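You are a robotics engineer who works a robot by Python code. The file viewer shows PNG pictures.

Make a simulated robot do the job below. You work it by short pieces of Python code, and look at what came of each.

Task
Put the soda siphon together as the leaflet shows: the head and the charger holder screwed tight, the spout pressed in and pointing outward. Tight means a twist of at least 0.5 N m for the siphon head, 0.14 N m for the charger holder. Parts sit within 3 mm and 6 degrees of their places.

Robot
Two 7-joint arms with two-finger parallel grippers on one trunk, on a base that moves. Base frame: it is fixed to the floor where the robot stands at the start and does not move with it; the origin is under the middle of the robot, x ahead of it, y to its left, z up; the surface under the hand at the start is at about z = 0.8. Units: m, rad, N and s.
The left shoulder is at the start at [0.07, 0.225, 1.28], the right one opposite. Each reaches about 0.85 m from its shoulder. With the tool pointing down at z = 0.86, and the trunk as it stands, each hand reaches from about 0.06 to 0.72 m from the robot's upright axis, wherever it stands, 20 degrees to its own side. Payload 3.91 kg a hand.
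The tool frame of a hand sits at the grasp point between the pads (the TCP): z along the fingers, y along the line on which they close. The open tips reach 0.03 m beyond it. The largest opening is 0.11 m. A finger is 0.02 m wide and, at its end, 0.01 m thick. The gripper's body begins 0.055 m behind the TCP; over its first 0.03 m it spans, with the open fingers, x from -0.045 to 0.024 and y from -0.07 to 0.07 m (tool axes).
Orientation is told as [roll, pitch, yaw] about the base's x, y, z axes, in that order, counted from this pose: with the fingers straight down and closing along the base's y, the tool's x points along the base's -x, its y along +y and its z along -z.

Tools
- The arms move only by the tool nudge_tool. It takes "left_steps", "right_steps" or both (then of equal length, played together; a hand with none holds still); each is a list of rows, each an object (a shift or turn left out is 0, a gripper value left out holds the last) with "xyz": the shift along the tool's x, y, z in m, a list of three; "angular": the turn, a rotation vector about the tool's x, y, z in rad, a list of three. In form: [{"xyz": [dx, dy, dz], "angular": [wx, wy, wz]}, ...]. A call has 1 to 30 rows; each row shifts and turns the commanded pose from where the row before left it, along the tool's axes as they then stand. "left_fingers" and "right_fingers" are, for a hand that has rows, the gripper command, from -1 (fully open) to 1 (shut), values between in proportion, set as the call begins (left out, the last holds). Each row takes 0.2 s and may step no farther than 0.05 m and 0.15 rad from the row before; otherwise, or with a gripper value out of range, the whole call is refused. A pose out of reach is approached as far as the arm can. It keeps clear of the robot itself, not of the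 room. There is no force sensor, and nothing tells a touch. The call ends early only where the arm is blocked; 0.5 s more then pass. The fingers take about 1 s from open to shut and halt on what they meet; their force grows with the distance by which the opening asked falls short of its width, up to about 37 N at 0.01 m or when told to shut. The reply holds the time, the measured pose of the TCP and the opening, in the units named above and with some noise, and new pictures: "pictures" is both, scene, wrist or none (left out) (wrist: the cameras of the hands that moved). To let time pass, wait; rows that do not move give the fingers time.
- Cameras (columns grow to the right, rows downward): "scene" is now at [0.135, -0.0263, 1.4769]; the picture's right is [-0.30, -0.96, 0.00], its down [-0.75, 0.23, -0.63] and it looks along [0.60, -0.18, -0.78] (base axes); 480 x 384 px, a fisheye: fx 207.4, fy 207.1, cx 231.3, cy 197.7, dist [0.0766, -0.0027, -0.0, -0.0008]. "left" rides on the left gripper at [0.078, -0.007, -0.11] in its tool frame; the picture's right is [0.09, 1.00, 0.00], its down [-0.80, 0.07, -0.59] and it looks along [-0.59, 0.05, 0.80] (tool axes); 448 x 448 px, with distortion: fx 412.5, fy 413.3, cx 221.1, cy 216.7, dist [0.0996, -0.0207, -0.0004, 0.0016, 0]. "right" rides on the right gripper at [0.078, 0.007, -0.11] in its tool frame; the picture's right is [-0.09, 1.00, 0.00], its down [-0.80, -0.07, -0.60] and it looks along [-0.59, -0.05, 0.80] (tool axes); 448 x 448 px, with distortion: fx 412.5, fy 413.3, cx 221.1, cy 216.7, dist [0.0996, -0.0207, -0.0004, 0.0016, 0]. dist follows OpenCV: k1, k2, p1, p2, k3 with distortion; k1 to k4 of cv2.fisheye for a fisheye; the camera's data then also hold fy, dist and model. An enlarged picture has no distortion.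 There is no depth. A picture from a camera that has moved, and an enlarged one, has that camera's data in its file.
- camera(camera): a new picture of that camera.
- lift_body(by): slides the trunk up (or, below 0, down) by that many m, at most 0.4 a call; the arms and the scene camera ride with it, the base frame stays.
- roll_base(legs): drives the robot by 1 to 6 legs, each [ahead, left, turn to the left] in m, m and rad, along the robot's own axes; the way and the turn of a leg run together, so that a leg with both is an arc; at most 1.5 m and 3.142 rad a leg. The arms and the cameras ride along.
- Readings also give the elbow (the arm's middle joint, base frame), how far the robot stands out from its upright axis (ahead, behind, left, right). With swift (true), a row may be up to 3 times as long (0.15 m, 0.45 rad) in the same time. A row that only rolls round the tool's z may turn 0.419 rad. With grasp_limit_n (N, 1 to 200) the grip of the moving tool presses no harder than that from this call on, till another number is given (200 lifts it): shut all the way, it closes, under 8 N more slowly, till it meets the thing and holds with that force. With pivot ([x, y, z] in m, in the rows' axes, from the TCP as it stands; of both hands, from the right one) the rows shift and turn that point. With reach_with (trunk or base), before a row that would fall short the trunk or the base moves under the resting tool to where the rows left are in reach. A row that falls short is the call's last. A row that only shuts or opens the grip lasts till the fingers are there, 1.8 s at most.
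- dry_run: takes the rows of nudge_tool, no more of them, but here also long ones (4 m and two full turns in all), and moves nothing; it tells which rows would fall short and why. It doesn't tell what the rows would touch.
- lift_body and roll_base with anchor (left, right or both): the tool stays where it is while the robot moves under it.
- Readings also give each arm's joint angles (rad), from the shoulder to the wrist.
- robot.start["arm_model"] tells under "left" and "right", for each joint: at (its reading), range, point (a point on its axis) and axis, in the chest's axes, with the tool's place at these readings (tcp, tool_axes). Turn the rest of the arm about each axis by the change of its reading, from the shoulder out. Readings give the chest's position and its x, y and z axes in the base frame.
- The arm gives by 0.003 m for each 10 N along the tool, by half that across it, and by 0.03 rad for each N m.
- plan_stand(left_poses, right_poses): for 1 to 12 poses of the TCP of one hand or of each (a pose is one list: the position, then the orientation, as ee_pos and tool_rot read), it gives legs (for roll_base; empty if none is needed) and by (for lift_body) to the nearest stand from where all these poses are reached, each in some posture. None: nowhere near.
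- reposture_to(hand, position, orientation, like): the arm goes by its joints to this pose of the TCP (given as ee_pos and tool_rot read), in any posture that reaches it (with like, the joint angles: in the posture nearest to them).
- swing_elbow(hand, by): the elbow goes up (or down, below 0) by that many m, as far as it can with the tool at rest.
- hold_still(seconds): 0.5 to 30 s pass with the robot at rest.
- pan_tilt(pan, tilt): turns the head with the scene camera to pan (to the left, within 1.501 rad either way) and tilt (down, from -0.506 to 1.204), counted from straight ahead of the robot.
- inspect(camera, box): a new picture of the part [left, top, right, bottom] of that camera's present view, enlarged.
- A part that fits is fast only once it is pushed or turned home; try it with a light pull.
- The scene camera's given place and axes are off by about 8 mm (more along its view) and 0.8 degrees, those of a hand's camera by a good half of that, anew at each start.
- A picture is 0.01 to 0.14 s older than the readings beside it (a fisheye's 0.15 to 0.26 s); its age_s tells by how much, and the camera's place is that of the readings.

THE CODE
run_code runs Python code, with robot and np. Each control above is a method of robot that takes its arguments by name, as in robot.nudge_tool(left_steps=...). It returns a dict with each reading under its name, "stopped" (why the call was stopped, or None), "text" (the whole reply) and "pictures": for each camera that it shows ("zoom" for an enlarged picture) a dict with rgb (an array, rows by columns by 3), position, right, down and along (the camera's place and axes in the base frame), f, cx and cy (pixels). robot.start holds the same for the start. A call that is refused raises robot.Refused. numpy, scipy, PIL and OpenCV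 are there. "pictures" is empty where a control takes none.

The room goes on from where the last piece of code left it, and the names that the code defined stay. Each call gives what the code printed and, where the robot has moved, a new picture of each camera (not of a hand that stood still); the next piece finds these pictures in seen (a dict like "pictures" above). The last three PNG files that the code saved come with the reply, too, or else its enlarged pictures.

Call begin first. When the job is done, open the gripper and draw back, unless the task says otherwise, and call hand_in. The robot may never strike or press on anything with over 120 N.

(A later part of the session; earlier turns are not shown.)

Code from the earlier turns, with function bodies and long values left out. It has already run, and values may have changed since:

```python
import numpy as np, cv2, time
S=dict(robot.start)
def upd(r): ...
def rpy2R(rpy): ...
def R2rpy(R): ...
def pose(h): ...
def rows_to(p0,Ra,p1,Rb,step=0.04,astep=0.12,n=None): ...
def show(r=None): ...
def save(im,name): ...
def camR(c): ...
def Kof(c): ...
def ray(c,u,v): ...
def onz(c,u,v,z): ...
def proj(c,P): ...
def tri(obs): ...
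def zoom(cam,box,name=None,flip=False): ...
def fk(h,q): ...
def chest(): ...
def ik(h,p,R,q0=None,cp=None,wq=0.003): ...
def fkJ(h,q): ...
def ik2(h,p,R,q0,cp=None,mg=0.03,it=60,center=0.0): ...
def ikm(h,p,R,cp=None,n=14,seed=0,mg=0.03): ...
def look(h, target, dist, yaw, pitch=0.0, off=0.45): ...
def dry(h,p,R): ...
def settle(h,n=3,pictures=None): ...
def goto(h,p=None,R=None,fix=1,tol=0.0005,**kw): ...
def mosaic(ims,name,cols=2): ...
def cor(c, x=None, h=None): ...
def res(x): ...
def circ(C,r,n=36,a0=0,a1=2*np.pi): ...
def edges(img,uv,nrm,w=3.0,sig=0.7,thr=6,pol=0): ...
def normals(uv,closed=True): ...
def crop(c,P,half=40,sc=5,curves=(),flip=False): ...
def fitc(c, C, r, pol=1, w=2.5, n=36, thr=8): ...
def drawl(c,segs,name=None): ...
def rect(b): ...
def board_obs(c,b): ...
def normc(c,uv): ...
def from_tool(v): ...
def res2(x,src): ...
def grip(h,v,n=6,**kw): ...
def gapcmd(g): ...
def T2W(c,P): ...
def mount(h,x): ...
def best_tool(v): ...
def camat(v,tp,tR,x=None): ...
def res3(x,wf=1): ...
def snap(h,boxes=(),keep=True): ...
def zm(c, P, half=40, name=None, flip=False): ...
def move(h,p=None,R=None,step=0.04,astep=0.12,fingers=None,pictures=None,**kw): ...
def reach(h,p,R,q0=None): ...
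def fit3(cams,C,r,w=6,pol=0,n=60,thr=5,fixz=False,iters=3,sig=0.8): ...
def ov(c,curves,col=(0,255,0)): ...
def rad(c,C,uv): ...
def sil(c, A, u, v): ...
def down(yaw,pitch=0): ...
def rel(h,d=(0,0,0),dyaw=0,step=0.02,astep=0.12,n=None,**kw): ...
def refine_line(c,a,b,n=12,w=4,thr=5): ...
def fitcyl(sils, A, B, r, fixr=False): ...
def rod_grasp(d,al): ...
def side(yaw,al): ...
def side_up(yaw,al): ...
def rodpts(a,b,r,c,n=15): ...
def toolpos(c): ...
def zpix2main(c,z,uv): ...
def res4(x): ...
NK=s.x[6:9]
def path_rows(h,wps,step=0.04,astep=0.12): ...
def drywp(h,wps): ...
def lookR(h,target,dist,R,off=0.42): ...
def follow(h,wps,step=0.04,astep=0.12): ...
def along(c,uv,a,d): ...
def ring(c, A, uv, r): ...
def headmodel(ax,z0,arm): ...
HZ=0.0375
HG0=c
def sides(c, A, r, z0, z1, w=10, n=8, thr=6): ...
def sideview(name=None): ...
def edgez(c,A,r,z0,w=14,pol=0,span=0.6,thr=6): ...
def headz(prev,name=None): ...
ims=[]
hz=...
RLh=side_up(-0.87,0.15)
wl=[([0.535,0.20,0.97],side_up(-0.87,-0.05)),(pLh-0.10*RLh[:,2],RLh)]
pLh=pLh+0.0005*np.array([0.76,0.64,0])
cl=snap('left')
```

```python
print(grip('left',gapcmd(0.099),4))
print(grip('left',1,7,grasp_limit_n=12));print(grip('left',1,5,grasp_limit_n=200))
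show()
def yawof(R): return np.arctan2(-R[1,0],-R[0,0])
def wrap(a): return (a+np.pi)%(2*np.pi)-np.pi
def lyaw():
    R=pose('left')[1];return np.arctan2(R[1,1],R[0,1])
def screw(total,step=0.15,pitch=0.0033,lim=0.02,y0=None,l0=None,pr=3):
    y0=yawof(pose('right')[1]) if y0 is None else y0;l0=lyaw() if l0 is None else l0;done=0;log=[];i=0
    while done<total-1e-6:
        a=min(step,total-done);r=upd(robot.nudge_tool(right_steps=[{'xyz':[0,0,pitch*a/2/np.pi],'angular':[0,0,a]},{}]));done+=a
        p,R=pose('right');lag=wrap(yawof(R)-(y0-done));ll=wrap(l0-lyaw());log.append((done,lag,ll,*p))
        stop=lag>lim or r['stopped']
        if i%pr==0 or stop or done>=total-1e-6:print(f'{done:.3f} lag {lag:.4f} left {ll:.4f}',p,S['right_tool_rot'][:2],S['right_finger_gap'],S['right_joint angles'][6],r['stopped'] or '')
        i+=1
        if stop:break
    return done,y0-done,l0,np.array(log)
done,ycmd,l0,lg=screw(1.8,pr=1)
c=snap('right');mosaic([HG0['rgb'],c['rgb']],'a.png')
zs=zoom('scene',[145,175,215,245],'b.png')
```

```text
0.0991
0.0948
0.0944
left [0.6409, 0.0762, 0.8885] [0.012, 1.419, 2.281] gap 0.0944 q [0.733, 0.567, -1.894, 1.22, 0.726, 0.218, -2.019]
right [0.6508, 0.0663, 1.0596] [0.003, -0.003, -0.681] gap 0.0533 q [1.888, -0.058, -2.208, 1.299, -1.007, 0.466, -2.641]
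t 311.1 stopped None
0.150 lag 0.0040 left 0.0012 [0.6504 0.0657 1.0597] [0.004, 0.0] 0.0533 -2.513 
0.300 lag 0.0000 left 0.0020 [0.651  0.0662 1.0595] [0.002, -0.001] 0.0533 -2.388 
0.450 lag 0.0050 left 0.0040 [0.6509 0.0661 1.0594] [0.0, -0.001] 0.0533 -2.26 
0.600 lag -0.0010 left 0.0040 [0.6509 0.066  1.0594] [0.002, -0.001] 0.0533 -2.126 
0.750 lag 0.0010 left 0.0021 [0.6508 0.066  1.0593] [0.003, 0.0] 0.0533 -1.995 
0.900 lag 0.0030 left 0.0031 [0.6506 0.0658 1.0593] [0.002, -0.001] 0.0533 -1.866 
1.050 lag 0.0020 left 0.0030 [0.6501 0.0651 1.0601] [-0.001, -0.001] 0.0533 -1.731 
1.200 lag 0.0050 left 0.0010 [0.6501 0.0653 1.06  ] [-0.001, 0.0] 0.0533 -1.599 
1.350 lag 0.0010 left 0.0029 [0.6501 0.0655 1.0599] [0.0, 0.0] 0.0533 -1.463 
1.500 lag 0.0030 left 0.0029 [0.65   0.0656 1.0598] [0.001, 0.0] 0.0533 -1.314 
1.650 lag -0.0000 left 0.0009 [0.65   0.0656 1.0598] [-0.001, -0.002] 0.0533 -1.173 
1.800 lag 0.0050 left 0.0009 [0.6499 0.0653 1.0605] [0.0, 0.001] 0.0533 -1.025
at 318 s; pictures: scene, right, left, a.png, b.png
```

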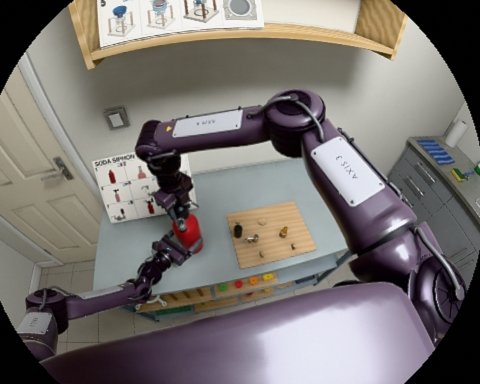

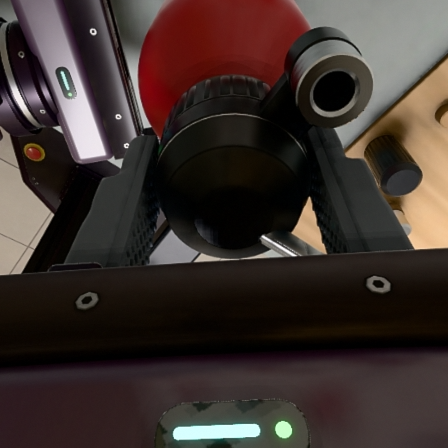

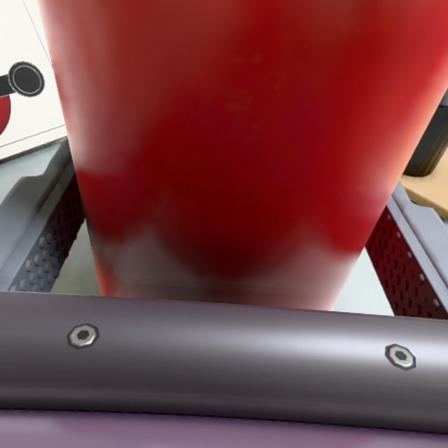

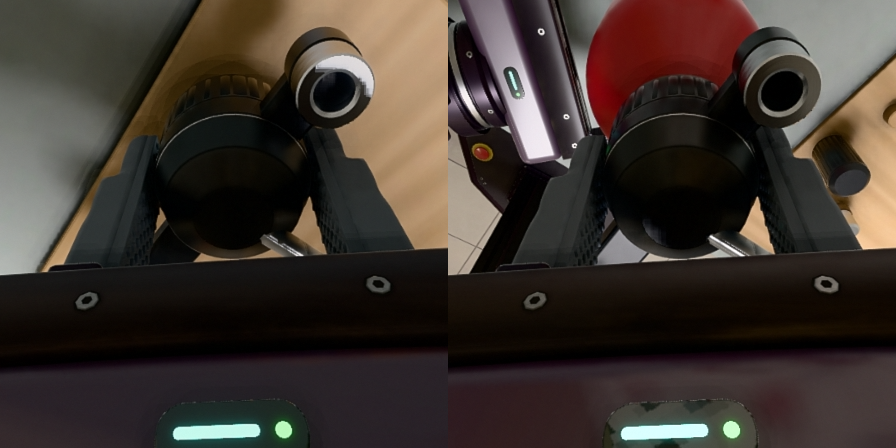

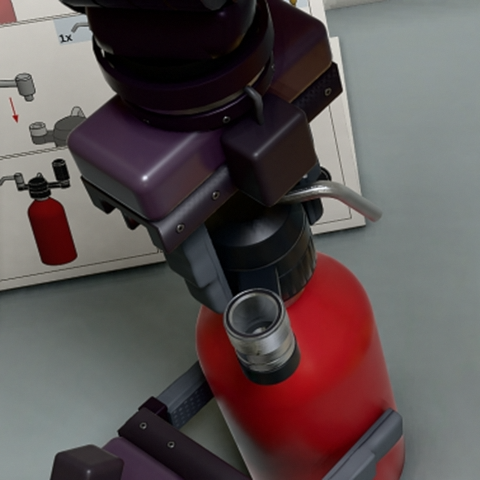

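```python
done,ycmd,l0,lg=screw(3.6,y0=ycmd,l0=l0,pr=2)
c=snap('right');mosaic([HG0['rgb'],c['rgb']],'a.png');show()
zs=zoom('scene',[145,175,215,245],'b.png')
```

```text
0.150 lag 0.0010 left 0.0029 [0.6498 0.0654 1.0604] [0.0, 0.0] 0.0533 -0.881 
0.450 lag 0.0040 left -0.0001 [0.6497 0.0655 1.0603] [0.0, 0.0] 0.0533 -0.579 
0.750 lag 0.0018 left 0.0019 [0.6497 0.0657 1.0601] [0.001, 0.0] 0.0533 -0.274 
1.050 lag 0.0008 left 0.0039 [0.6497 0.0658 1.06  ] [0.001, -0.001] 0.0533 0.03 
1.350 lag 0.0038 left 0.0020 [0.6503 0.0658 1.0598] [-0.001, -0.001] 0.0533 0.33 
1.650 lag 0.0008 left 0.0011 [0.6495 0.0654 1.0594] [-0.001, 0.0] 0.0533 0.63 
1.950 lag 0.0008 left -0.0010 [0.6498 0.0662 1.0592] [-0.001, 0.003] 0.0533 0.923 
2.250 lag 0.0008 left -0.0001 [0.65   0.0664 1.059 ] [0.003, -0.001] 0.0533 1.218 
2.550 lag 0.0048 left 0.0029 [0.6501 0.0664 1.0589] [0.002, -0.002] 0.0533 1.52 
2.850 lag 0.0018 left -0.0000 [0.6501 0.0663 1.0588] [0.002, -0.001] 0.0533 1.824 
3.150 lag 0.0038 left 0.0020 [0.6497 0.0664 1.0593] [0.001, -0.003] 0.0533 2.119 
3.450 lag 0.0038 left 0.0030 [0.6498 0.0663 1.0592] [0.002, -0.001] 0.0533 2.423 
3.600 lag 0.0008 left 0.0010 [0.6498 0.0662 1.0591] [0.0, -0.002] 0.0533 2.555 
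left [0.6408, 0.0765, 0.8884] [0.017, 1.422, 2.285] gap 0.0944 q [0.724, 0.559, -1.892, 1.199, 0.733, 0.23, -2.014]
right [0.6498, 0.0662, 1.0591] [0.0, -0.002, 0.202] gap 0.0533 q [1.679, 0.017, -1.901, 1.194, -1.299, 0.216, 2.557]
t 331.9 stopped None
at 332 s; pictures: scene, right, a.png, b.png
```

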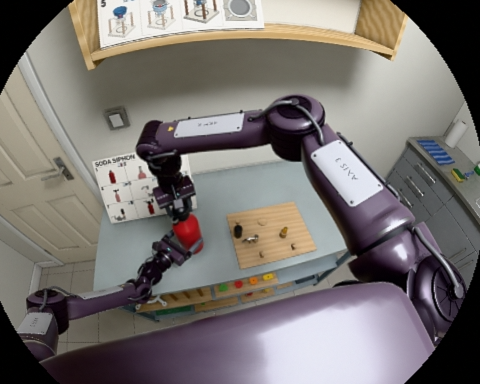

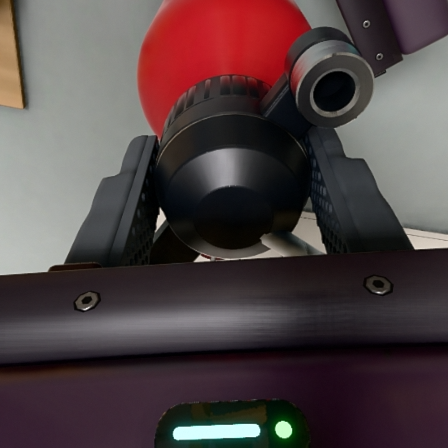

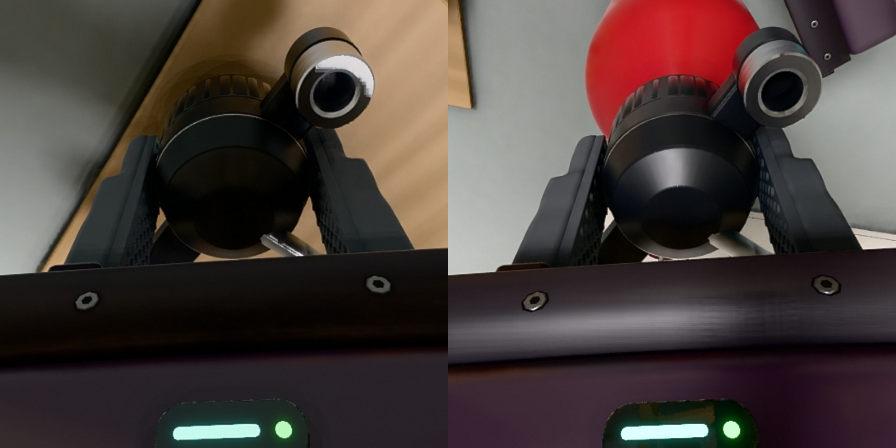

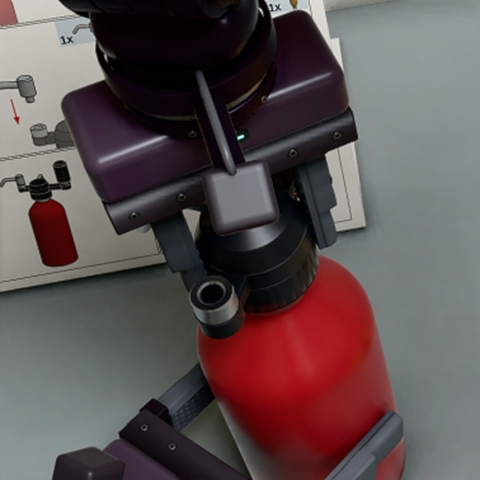

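```python
pz=toolpos(c).copy();arm=yawof(c['bt'][1])-0.698;print(pz,arm)
r=rel('right',[0,0,0.0025]);print(pose('right')[0])
print(grip('right',gapcmd(0.072),6));print(pose('right')[0])
r=rel('right',[0,0,0.07],step=0.015)
def spin(h,total):
    n=int(np.ceil(abs(total)/0.35));return upd(robot.nudge_tool(**{h+'_steps':[{'angular':[0,0,-total/n]}]*n}))
def fithead(c,ax,z0,arm,name=None,half=125):
    # head axis from the bright ring, arm direction from the sockets, height kept
    z=zm(c,np.r_[ax,z0+0.045],half)
    C,rr,e=fit3([z],np.r_[ax,z0+0.0523],0.012,w=8,fixz=True,thr=2)
    if name:save(cv2.resize(ov(z,headmodel(ax,z0,arm)),None,fx=2,fy=2),name)
    return C,rr,e
ims=[];HV2=[]
for k in range(2):
    r=spin('right',2.4435);c=snap('right');HV2.append(c);c['zn']=zm(c,np.r_[pz[:2],pz[2]+0.01],150);print(toolpos(c),R2rpy(c['bt'][1]))
    ims.append(ov(c['zn'],headmodel(NK[:2],pz[2]-HZ,arm)))
mosaic(ims,'a.png');show()
```

```text
[0.6491 0.0661 1.0586] -0.49473048370881834
[0.6494 0.0659 1.0592]
0.0722
[0.6488 0.0642 1.0577]
[0.6508 0.065  1.1264] [-0.0019 -0.001   2.6425]
[0.6495 0.064  1.1266] [-0.0002  0.0019 -1.197 ]
left [0.6401, 0.0776, 0.8878] [0.018, 1.423, 2.289] gap 0.0944 q [0.74, 0.578, -1.895, 1.237, 0.728, 0.215, -2.021]
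right [0.6497, 0.0646, 1.1265] [-0.001, 0.001, -1.198] gap 0.0722 q [2.117, -0.077, -2.285, 1.381, -0.908, 0.667, -2.03]
t 341.0 stopped None
at 341 s; pictures: scene, right, a.png
```

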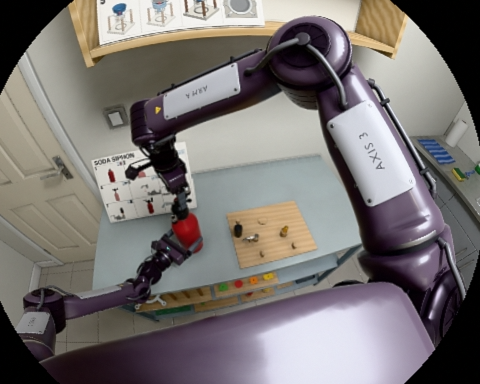

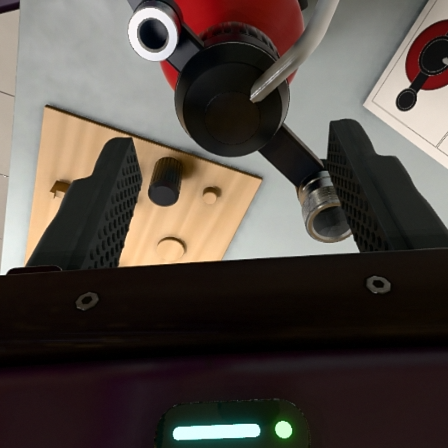

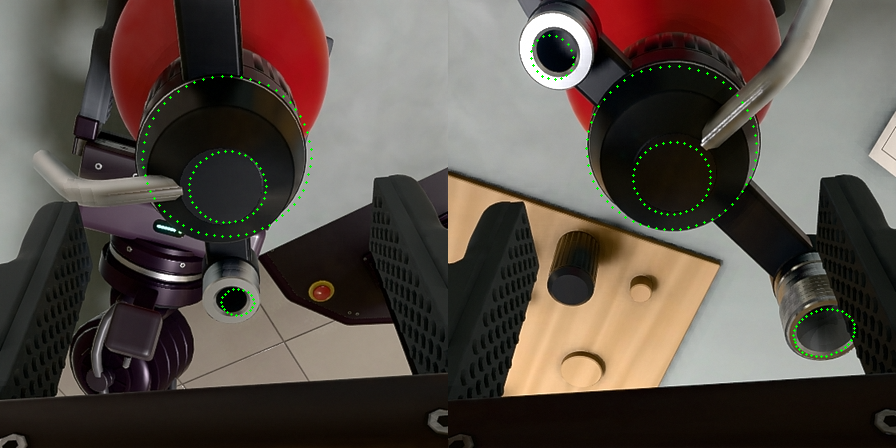

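```python
Z=[c['zn'] for c in HV2]
print(tri([(Z[0],226,186),(Z[1],223,178)]),tri([(Z[0],234,301),(Z[1],109,50)]))
C,rr,e=fit3(Z,[NK[0]+0.001,NK[1],pz[2]-HZ+0.0523],0.012,w=6,thr=2);print(C,rr,e)
pg=np.r_[C[:2],C[2]-0.0523+HZ]
r=rel('right',pg+[0,0,0.02]-toolpos(c),step=0.012);c=snap('right');print(toolpos(c)-pg)
z=zm(c,C,130);C1,rr,e=fit3([z],C,0.012,w=8,fixz=True,thr=2);print(C1,rr,e)
save(cv2.resize(ov(z,headmodel(C1[:2],C[2]-0.0523,arm)),None,fx=2,fy=2),'a.png')
```

```text
(array([0.6493, 0.0653, 1.0724]), [0.0003, 0.0003]) (array([0.6104, 0.0879, 1.0658]), [0.0004, 0.0004])
[0.6498 0.0667 1.0723] 0.011864163085529345 0.7317027821282248
[-0.0007  0.0003  0.0184]
[0.6495 0.0662 1.0723] 0.011726352536002812 0.454830802978768
at 343 s; pictures: scene, right, a.png
```

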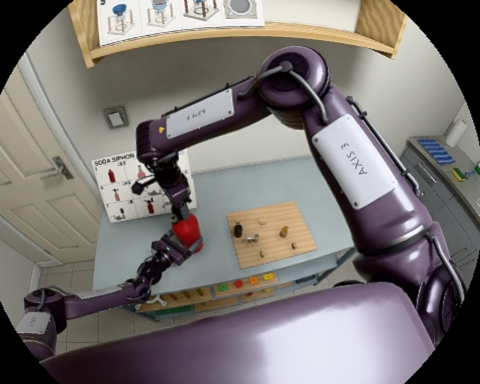

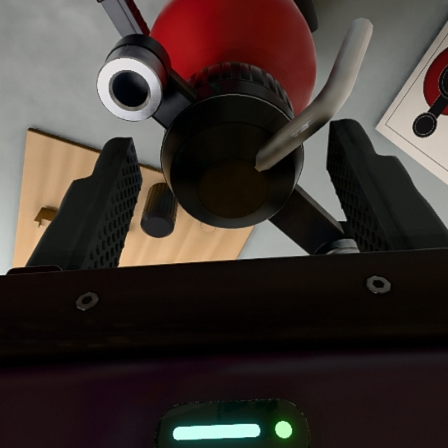

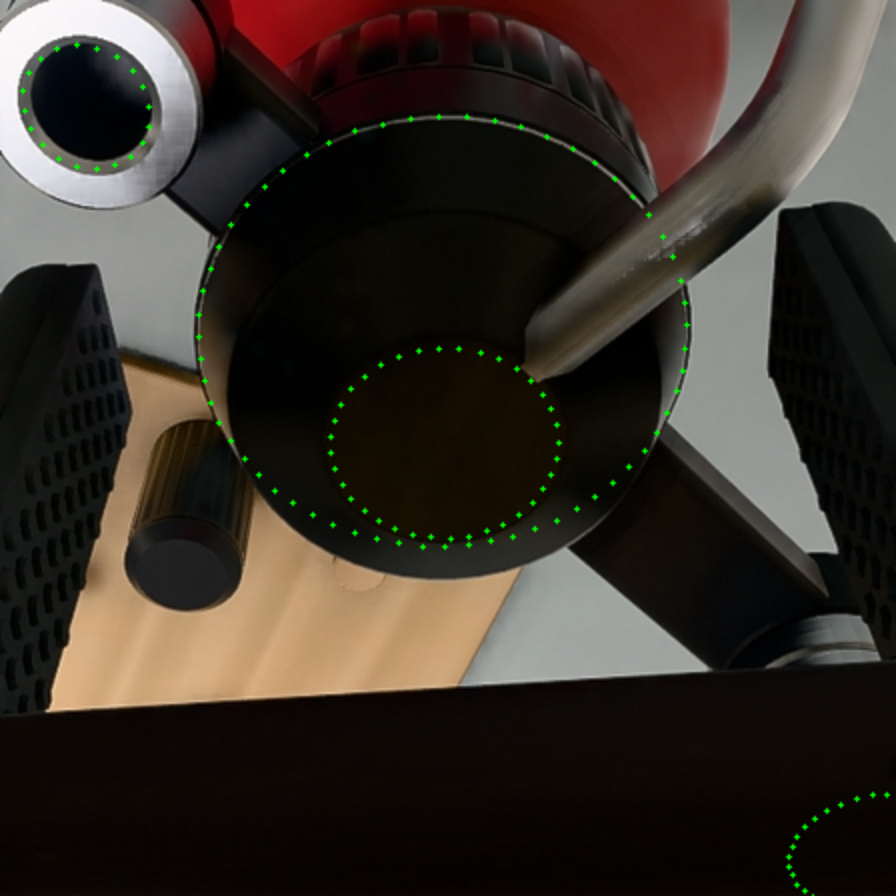

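```python
pg=np.r_[C1[:2],C[2]-0.0523+HZ]
r=rel('right',pg-toolpos(c),step=0.005);c=snap('right');print(toolpos(c)-pg)
print(grip('right',gapcmd(0.060),4));print(grip('right',1,7,grasp_limit_n=12));print(grip('right',1,5,grasp_limit_n=200))
r=rel('right',[0,0,-0.0008])
HG1=snap('right');show()
done,ycmd,l0,lg=screw(4.9,step=0.12,pitch=0.003,lim=0.014,pr=3)
c=snap('right');mosaic([HG1['rgb'],c['rgb']],'a.png');show()
zs=zoom('scene',[145,175,215,245],'b.png')
```

```text
[0.0003 0.0022 0.0018]
0.0603
0.0535
0.0533
left [0.6404, 0.0777, 0.8879] [0.026, 1.423, 2.297] gap 0.0943 q [0.738, 0.578, -1.895, 1.236, 0.728, 0.215, -2.019]
right [0.6511, 0.0679, 1.0597] [-0.001, 0.003, -1.194] gap 0.0533 q [1.908, -0.075, -2.236, 1.295, -0.974, 0.501, -2.107]
t 350.7 stopped None
0.120 lag 0.0050 left -0.0011 [0.6511 0.0671 1.0597] [-0.003, 0.004] 0.0533 -2.014 
0.480 lag 0.0040 left -0.0010 [0.6514 0.0668 1.0595] [-0.003, 0.005] 0.0533 -1.705 
0.840 lag 0.0070 left -0.0008 [0.6509 0.0668 1.0592] [0.0, 0.004] 0.0533 -1.393 
1.200 lag 0.0030 left 0.0022 [0.6513 0.0671 1.0583] [-0.001, 0.002] 0.0533 -1.072 
1.560 lag -0.0050 left 0.0021 [0.6514 0.067  1.0581] [0.002, 0.004] 0.0533 -0.744 
1.920 lag 0.0040 left 0.0041 [0.6504 0.0667 1.0575] [0.0, 0.003] 0.0533 -0.377 
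2.280 lag -0.0002 left 0.0041 [0.6503 0.0664 1.0573] [-0.001, 0.001] 0.0533 -0.016 
2.640 lag -0.0022 left 0.0032 [0.6508 0.0665 1.0576] [-0.001, 0.003] 0.0533 0.356 
3.000 lag 0.0028 left 0.0001 [0.6508 0.0664 1.0574] [-0.001, 0.003] 0.0533 0.689 
3.360 lag -0.0012 left -0.0000 [0.6508 0.0669 1.0573] [0.001, 0.004] 0.0533 1.061 
3.720 lag -0.0002 left 0.0001 [0.6503 0.0663 1.0571] [0.001, 0.001] 0.0533 1.419 
4.080 lag -0.0052 left 0.0030 [0.6494 0.0664 1.0569] [0.002, 0.003] 0.0533 1.785 
4.440 lag -0.0032 left -0.0009 [0.649  0.0666 1.0567] [0.002, 0.003] 0.0533 2.131 
4.800 lag -0.0002 left -0.0000 [0.65   0.067  1.0561] [0.0, 0.004] 0.0533 2.482 
4.900 lag 0.0028 left 0.0000 [0.65   0.067  1.0561] [-0.001, 0.003] 0.0533 2.571 
left [0.641, 0.0778, 0.8872] [0.022, 1.419, 2.291] gap 0.0943 q [0.745, 0.585, -1.897, 1.25, 0.721, 0.209, -2.021]
right [0.6499, 0.0669, 1.0561] [-0.001, 0.003, 0.19] gap 0.0533 q [1.698, 0.01, -1.904, 1.194, -1.306, 0.239, 2.573]
t 372.7 stopped None
at 373 s; pictures: scene, right, a.png, b.png
```

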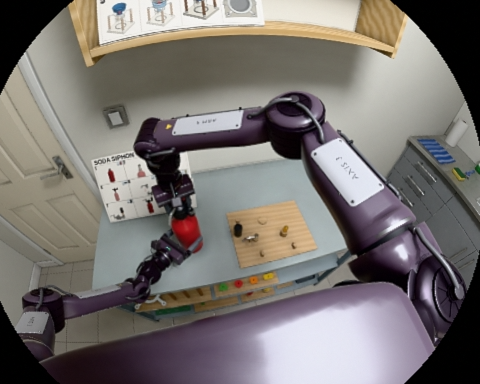

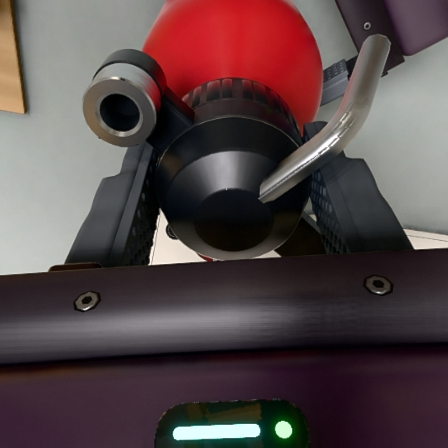

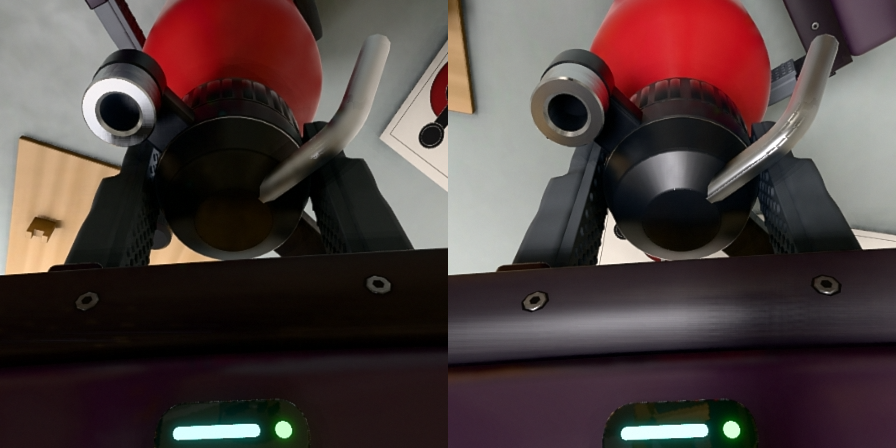

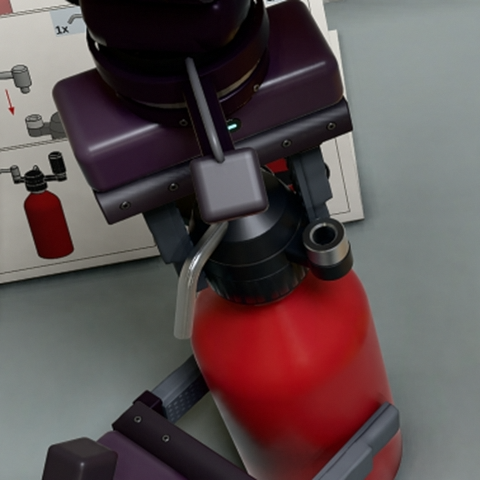

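```python
def regrip_head(back,ztop):
    print(grip('right',gapcmd(0.072),6))
    rel('right',[0,0,0.07],step=0.015);c0=snap('right');z0=zm(c0,[*HA,ztop],110)
    spin('right',back);c=snap('right');z1=zm(c,[*HA,ztop],110)
    C,rr,e=fit3([z0,z1],[*HA,ztop],0.012,w=6,thr=2);print('top',C,rr,e)
    assert np.linalg.norm(C-[*HA,ztop])<0.004
    pg=np.r_[C[:2],C[2]-0.0523+HZ]
    rel('right',pg+[0,0,0.012]-toolpos(c),step=0.012);c=snap('right')
    z=zm(c,C,130);C1,rr,e=fit3([z],C,0.012,w=8,fixz=True,thr=2);print(C1,rr,e)
    assert np.linalg.norm(C1-C)<0.003
    pg=np.r_[C1[:2],pg[2]]
    rel('right',pg-toolpos(c),step=0.004);c=snap('right');print('at',toolpos(c)-pg)
    return C,c
HA=np.array([0.6496,0.0661])
C,c=regrip_head(np.pi,1.070)
```

```text
0.0725
top [0.6494 0.0672 1.0705] 0.011859477654433572 0.6770403813101946
[0.6511 0.0664 1.0705] 0.011888742378697957 0.2911353614192853
at [-0.0007 -0.0013  0.0002]
at 383 s; pictures: scene, right, 588_zoom.png, 592_zoom.png, 596_zoom.png
```

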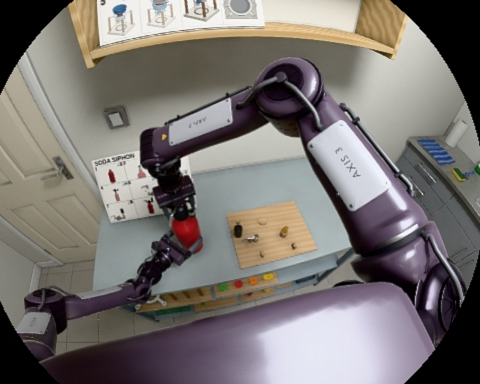

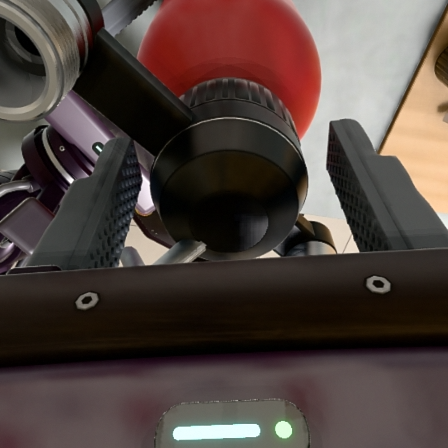

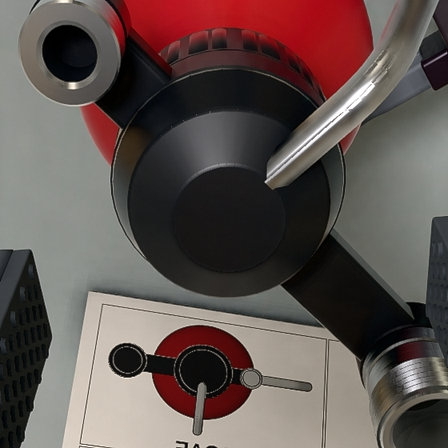

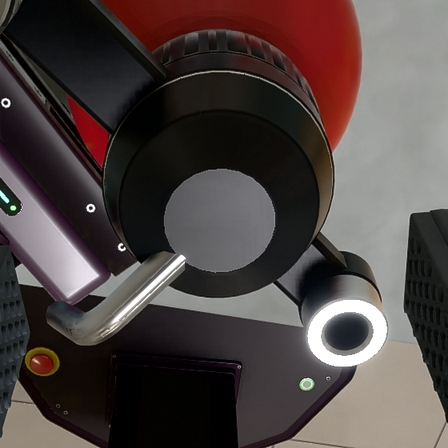

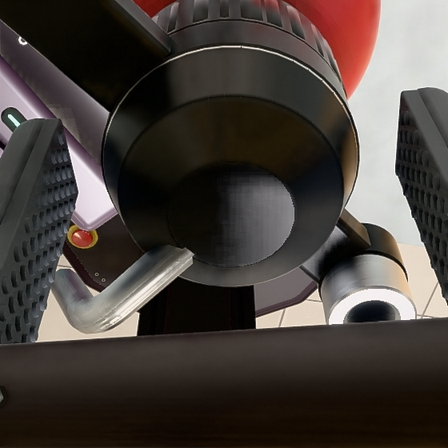

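```python
r=rel('right',-0.0012*pose('right')[1][:,1])
print(grip('right',gapcmd(0.060),4));print(grip('right',1,7,grasp_limit_n=12));print(grip('right',1,5,grasp_limit_n=200))
HG1=snap('right');show()
done,ycmd,l0,lg=screw(3.15,step=0.10,pitch=0.003,lim=0.014,pr=3)
c=snap('right');mosaic([HG1['rgb'],c['rgb']],'a.png');show()
zs=zoom('scene',[145,175,215,245],'b.png')
```

```text
0.0603
0.0537
0.0534
left [0.641, 0.0779, 0.8871] [0.018, 1.422, 2.288] gap 0.0943 q [0.733, 0.572, -1.895, 1.225, 0.731, 0.22, -2.019]
right [0.6508, 0.0673, 1.0558] [-0.004, -0.003, -2.957] gap 0.0534 q [1.911, -0.087, -2.264, 1.297, -0.941, 0.511, -0.325]
t 388.5 stopped None
0.100 lag 0.0030 left -0.0001 [0.6512 0.0675 1.0559] [-0.003, -0.005] 0.0534 -0.248 
0.400 lag 0.0048 left -0.0000 [0.6509 0.067  1.0557] [-0.004, -0.003] 0.0534 0.002 
0.700 lag 0.0008 left -0.0002 [0.651  0.0673 1.0561] [-0.001, -0.004] 0.0534 0.258 
1.000 lag 0.0068 left -0.0004 [0.6515 0.0673 1.0538] [0.002, -0.003] 0.0534 0.504 
1.300 lag 0.0008 left -0.0023 [0.6512 0.0682 1.0548] [0.001, 0.003] 0.0534 0.796 
1.600 lag 0.0028 left -0.0023 [0.6514 0.0685 1.0549] [-0.003, 0.001] 0.0534 1.058 
1.900 lag 0.0038 left -0.0022 [0.6522 0.0662 1.0562] [-0.001, 0.001] 0.0534 1.356 
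2.200 lag 0.0048 left -0.0003 [0.6505 0.0664 1.0531] [-0.004, 0.003] 0.0534 1.649 
2.500 lag 0.0078 left -0.0003 [0.6507 0.0662 1.053 ] [-0.005, 0.003] 0.0534 1.962 
2.800 lag 0.0068 left -0.0021 [0.6501 0.0658 1.0527] [-0.003, -0.002] 0.0534 2.253 
3.100 lag 0.0048 left -0.0002 [0.6505 0.0659 1.0527] [-0.004, 0.001] 0.0534 2.552 
3.150 lag 0.0068 left -0.0000 [0.6498 0.0672 1.0535] [-0.005, -0.002] 0.0534 2.597 
left [0.6415, 0.0775, 0.8868] [0.022, 1.421, 2.292] gap 0.0943 q [0.747, 0.586, -1.899, 1.253, 0.723, 0.208, -2.023]
right [0.6498, 0.0671, 1.0535] [-0.004, -0.001, 0.18] gap 0.0534 q [1.712, 0.007, -1.93, 1.204, -1.285, 0.253, 2.599]
t 407.7 stopped None
at 408 s; pictures: scene, right, a.png, b.png
```

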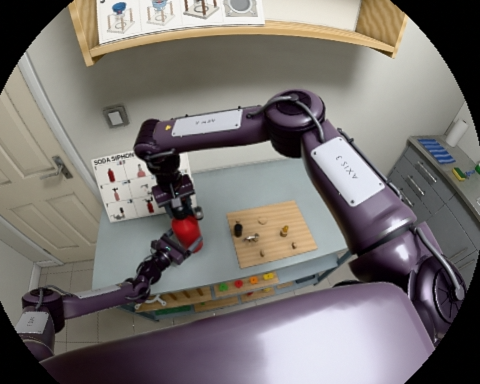

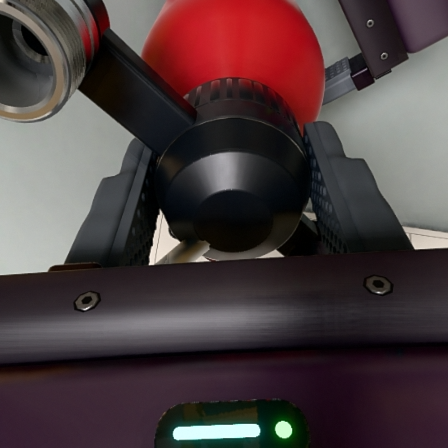

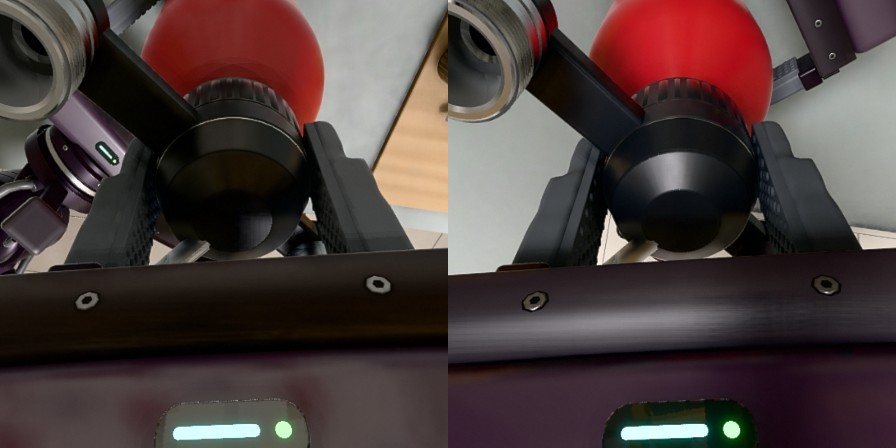

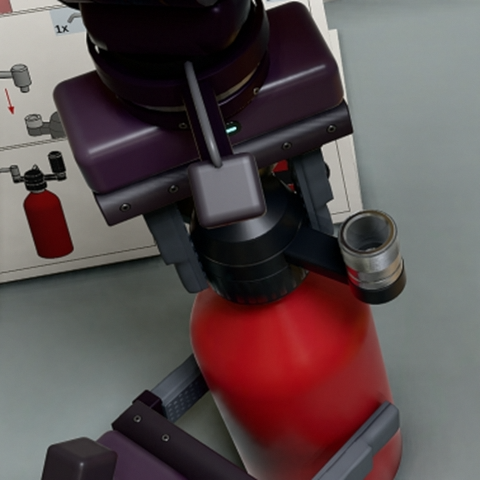

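```python
def centre_y(c,C):
    z=zm(c,C,130);C1,rr,e=fit3([z],C,0.012,w=8,fixz=True,thr=2);return c['bt'][1].T@(C1-toolpos(c))
def close_soft(h,pre,lim=200):
    g=[grip(h,gapcmd(pre),4),grip(h,1,7,grasp_limit_n=min(12,lim)),grip(h,1,5,grasp_limit_n=lim)];print(g);return g[-1]
C,c=regrip_head(np.pi,1.0688)
o=centre_y(c,C);print(o)
if np.linalg.norm(o[:2])<0.004 and abs(o[1])>0.0005: rel('right',o[1]*pose('right')[1][:,1])
close_soft('right',0.060)
HG1=snap('right');show()
done,ycmd,l0,lg=screw(3.15,step=0.10,pitch=0.003,lim=0.014,pr=2)
c=snap('right');mosaic([HG1['rgb'],c['rgb']],'a.png');show()
zs=zoom('scene',[145,175,215,245],'b.png')
```

```text
0.0723
top [0.6493 0.0667 1.0701] 0.011806935141366617 0.47322667195393425
[0.651  0.0676 1.0701] 0.011839024458719979 0.4259082705904159
at [ 0.0004  0.0006 -0.0003]
[-0.003   0.0012 -0.0151]
[0.0604, 0.0533, 0.0534]
left [0.6402, 0.0776, 0.8867] [0.006, 1.421, 2.278] gap 0.0945 q [0.744, 0.583, -1.899, 1.248, 0.726, 0.206, -2.026]
right [0.6508, 0.0655, 1.0568] [-0.008, 0.0, -2.968] gap 0.0534 q [1.932, -0.079, -2.271, 1.319, -0.923, 0.515, -0.302]
t 423.3 stopped None
0.100 lag 0.0040 left 0.0020 [0.6508 0.0655 1.0568] [-0.006, 0.0] 0.0534 -0.222 
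0.300 lag 0.0078 left 0.0028 [0.6497 0.0667 1.0562] [-0.002, 0.0] 0.0534 -0.061 
0.500 lag 0.0068 left 0.0037 [0.6496 0.067  1.0562] [-0.002, 0.004] 0.0534 0.11 
0.700 lag 0.0028 left 0.0019 [0.6502 0.0665 1.0557] [-0.005, 0.004] 0.0534 0.283 
0.900 lag 0.0108 left 0.0047 [0.6505 0.0669 1.0557] [-0.002, 0.003] 0.0534 0.445 
1.100 lag 0.0058 left 0.0047 [0.6507 0.0666 1.0556] [0.0, 0.001] 0.0534 0.621 
1.300 lag 0.0048 left 0.0068 [0.6506 0.0674 1.0568] [-0.007, 0.002] 0.0534 0.803 
1.500 lag 0.0078 left 0.0017 [0.6511 0.0675 1.0568] [-0.004, 0.0] 0.0534 0.99 
1.700 lag 0.0038 left 0.0017 [0.651  0.0672 1.0567] [-0.004, 0.001] 0.0534 1.171 
1.900 lag 0.0058 left 0.0057 [0.6508 0.0671 1.0566] [-0.003, -0.003] 0.0534 1.382 
2.100 lag 0.0028 left 0.0006 [0.6503 0.0668 1.0559] [-0.005, -0.001] 0.0534 1.597 
2.300 lag 0.0048 left 0.0017 [0.6503 0.0665 1.0558] [-0.005, 0.0] 0.0534 1.773 
2.500 lag 0.0038 left 0.0037 [0.6504 0.0665 1.0557] [-0.003, 0.001] 0.0534 1.967 
2.700 lag 0.0068 left 0.0026 [0.6506 0.0673 1.0543] [-0.004, 0.001] 0.0534 2.173 
2.900 lag 0.0098 left 0.0017 [0.6501 0.0673 1.0541] [-0.006, 0.0] 0.0534 2.386 
3.100 lag 0.0058 left 0.0046 [0.6505 0.0657 1.0539] [-0.005, 0.0] 0.0534 2.564 
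3.150 lag 0.0048 left 0.0006 [0.6505 0.066  1.0539] [-0.007, 0.002] 0.0534 2.608 
left [0.6405, 0.0779, 0.887] [0.043, 1.42, 2.312] gap 0.0945 q [0.749, 0.588, -1.899, 1.257, 0.721, 0.208, -2.021]
right [0.6506, 0.0659, 1.0539] [-0.007, 0.002, 0.17] gap 0.0534 q [1.716, 0.0, -1.932, 1.196, -1.288, 0.26, 2.606]
t 442.8 stopped None
at 443 s; pictures: scene, a.png, b.png
```

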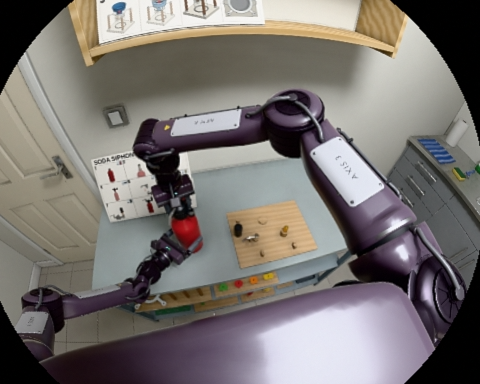

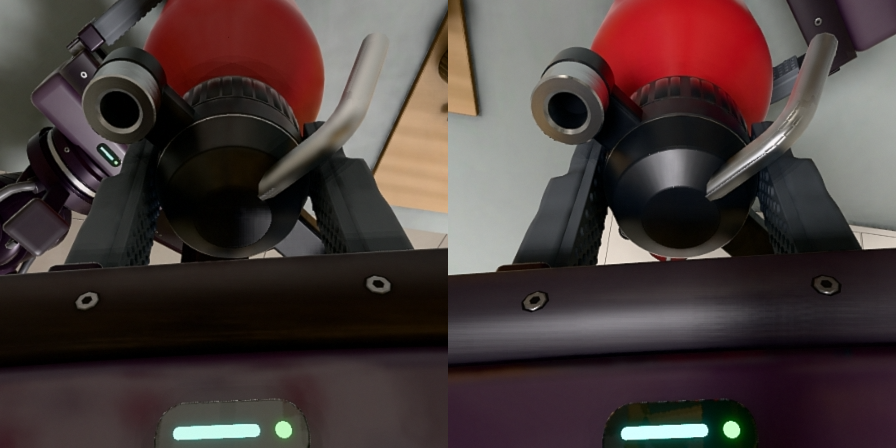

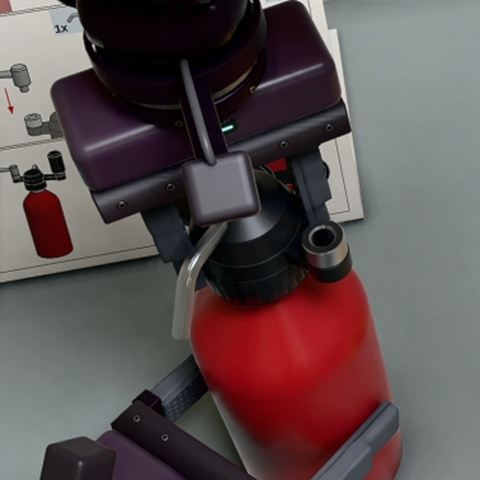

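```python
arm=yawof(c['bt'][1])+0.698;print('arm',arm)
print(grip('right',gapcmd(0.072),6))
rel('right',[0,0,0.075],step=0.015)
pS,RS=look('right',[*HA,1.015],0.33,1.25,-0.95,0.42);print(pS,reach('right',pS,RS))
wps=[([0.63,-0.02,1.14],down(1.25,-0.2)),(pS,RS)]
print(drywp('right',wps));print(follow('right',wps))
c=snap('right');z=zm(c,[*HA,1.015],45)
save(cv2.resize(z['rgb'][::-1,::-1],None,fx=2,fy=2),'a.png')
print(sides(z,HA.tolist()+[1],0.0183,1.004,1.008,w=14))
cl=snap('left');save(cl['rgb'],'b.png')
```

```text
arm 0.8692924804736321
0.0723
[ 0.5844 -0.1106  1.0802] (np.float64(0.0001), array([ 1.77,  1.26, -2.23,  2.02, -0.29,  0.34,  1.11]))
every row is in reach
True
(np.float64(0.0), np.float64(0.0178))
at 453 s; pictures: scene, right, a.png, b.png
```

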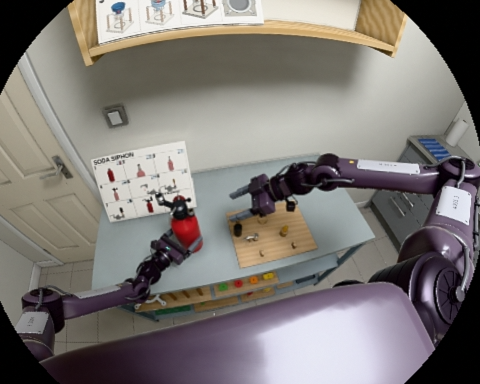

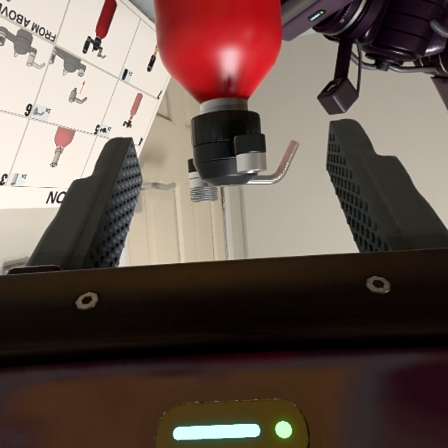

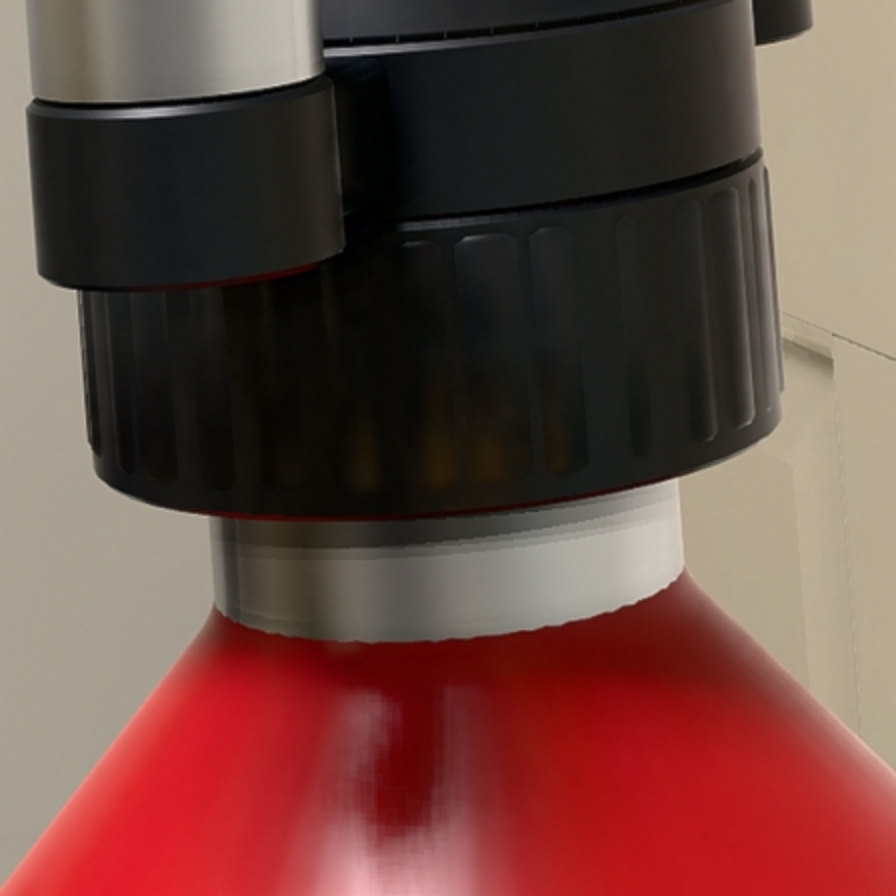

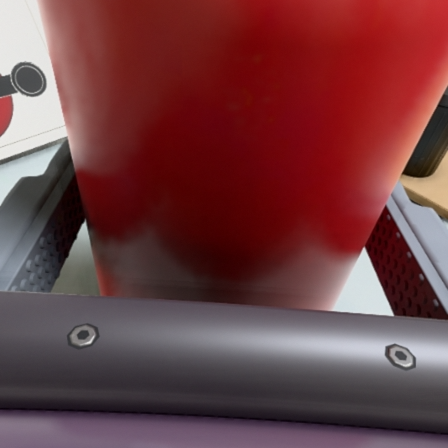

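```python
def flip2(u,v): return (447-(u/2-0.25),447-(v/2-0.25))
A=[*HA,1]
zb=ring(z,A,flip2(440,516),0.0265);zn=ring(z,A,flip2(450,639),0.0183);print(zb,zn,zb-zn)
zt=zb+0.0523
ok=follow('right',[([0.63,-0.02,1.14],down(1.25,-0.2)),([*HA,1.128],down(arm-0.698+np.pi))])
def godown_head(ztop):
    c=snap('right');C=np.array([*HA,ztop]);pg=np.r_[C[:2],ztop-0.0523+HZ]
    rel('right',pg+[0,0,0.012]-toolpos(c),step=0.012);c=snap('right');o=centre_y(c,C);print(o)
    assert np.linalg.norm(o[:2])<0.005
    d=c['bt'][1]@np.r_[0.5*o[0],o[1],0];d[2]=pg[2]-toolpos(c)[2]
    rel('right',d,step=0.004);c=snap('right');o=centre_y(c,C);print(o,toolpos(c)-pg)
    if 0.0005<abs(o[1])<0.004: rel('right',o[1]*pose('right')[1][:,1])
    return c
c=godown_head(1.0675);show()
```

```text
1.0158 1.0049 0.010900000000000132
[ 0.001  -0.0023 -0.0014]
[ 0.0009  0.0004 -0.0144] [-0.0001  0.0014  0.0004]
left [0.6407, 0.0782, 0.8882] [0.005, 1.421, 2.277] gap 0.0943 q [0.749, 0.588, -1.901, 1.258, 0.723, 0.204, -2.026]
right [0.6503, 0.0681, 1.0527] [0.002, -0.003, -2.967] gap 0.0723 q [1.915, -0.082, -2.25, 1.3, -0.96, 0.508, -0.321]
t 463.9 stopped None
at 464 s; pictures: scene, right, 720_zoom.png, 724_zoom.png
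```

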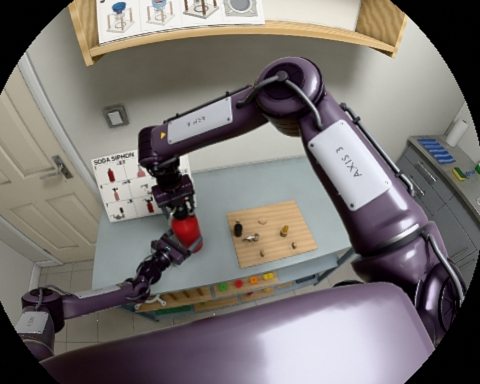

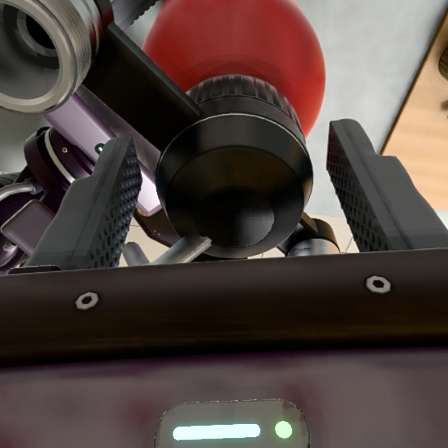

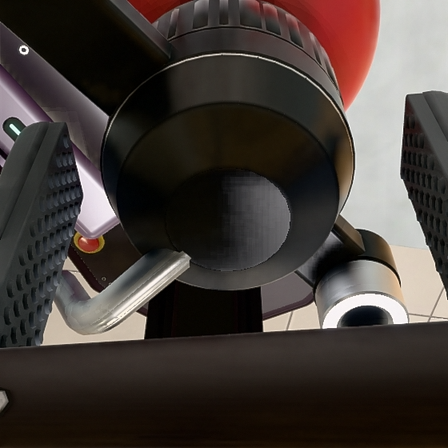

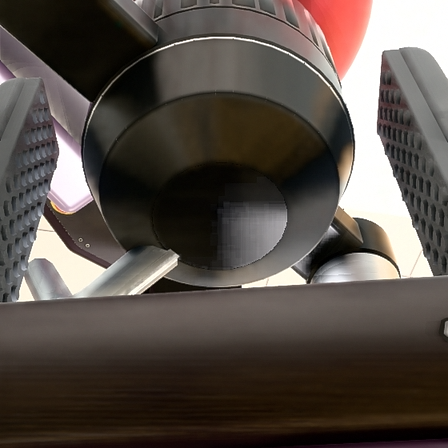

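```python
close_soft('right',0.060)
HG1=snap('right');show()
done,ycmd,l0,lg=screw(3.15,step=0.08,pitch=0.003,lim=0.015,pr=2)
c=snap('right');mosaic([HG1['rgb'],c['rgb']],'a.png');show()
zs=zoom('scene',[145,175,215,245],'b.png')
```

```text
[0.06, 0.0537, 0.0534]
left [0.6406, 0.0784, 0.8881] [0.005, 1.421, 2.277] gap 0.0943 q [0.749, 0.588, -1.901, 1.258, 0.724, 0.206, -2.026]
right [0.6489, 0.068, 1.0533] [0.001, -0.007, -2.97] gap 0.0534 q [1.913, -0.084, -2.25, 1.299, -0.963, 0.51, -0.321]
t 469.3 stopped None
0.080 lag 0.0090 left 0.0030 [0.6489 0.0681 1.0533] [0.003, -0.007] 0.0534 -0.264 
0.240 lag 0.0058 left 0.0039 [0.649  0.0684 1.0532] [0.002, -0.006] 0.0534 -0.131 
0.400 lag 0.0048 left 0.0010 [0.6489 0.0683 1.0531] [0.003, -0.007] 0.0534 0.005 
0.560 lag 0.0098 left 0.0019 [0.649  0.0683 1.053 ] [0.005, -0.007] 0.0534 0.136 
0.720 lag 0.0078 left 0.0000 [0.6488 0.0682 1.0529] [0.001, -0.005] 0.0534 0.274 
0.880 lag 0.0088 left 0.0049 [0.6491 0.0683 1.0529] [0.003, -0.005] 0.0534 0.41 
1.040 lag 0.0068 left -0.0000 [0.649  0.0684 1.0528] [0.003, -0.005] 0.0534 0.552 
1.200 lag 0.0078 left 0.0050 [0.6499 0.0667 1.0519] [0.001, -0.005] 0.0534 0.693 
1.360 lag 0.0078 left 0.0019 [0.6501 0.0669 1.0519] [0.003, -0.005] 0.0534 0.834 
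1.520 lag 0.0058 left 0.0030 [0.6513 0.0672 1.0512] [0.004, -0.006] 0.0534 0.977 
1.680 lag 0.0088 left 0.0030 [0.6513 0.0672 1.0511] [0.002, -0.004] 0.0534 1.147 
1.840 lag 0.0068 left 0.0009 [0.6516 0.0672 1.0511] [0.003, -0.006] 0.0534 1.297 
2.000 lag 0.0118 left 0.0019 [0.6514 0.0674 1.051 ] [0.001, -0.004] 0.0534 1.471 
2.160 lag 0.0088 left 0.0060 [0.6511 0.0669 1.0509] [0.001, -0.004] 0.0534 1.639 
2.240 lag 0.0158 left 0.0090 [0.6493 0.0652 1.0515] [0.002, -0.002] 0.0534 1.703 
left [0.6412, 0.0762, 0.8872] [0.003, 1.421, 2.267] gap 0.0943 q [0.747, 0.583, -1.902, 1.248, 0.724, 0.215, -2.026]
right [0.6493, 0.0652, 1.0515] [0.003, -0.003, 1.085] gap 0.0534 q [1.717, 0.014, -1.95, 1.22, -1.257, 0.262, 1.705]
t 485.6 stopped None
at 486 s; pictures: scene, right, a.png, b.png
```

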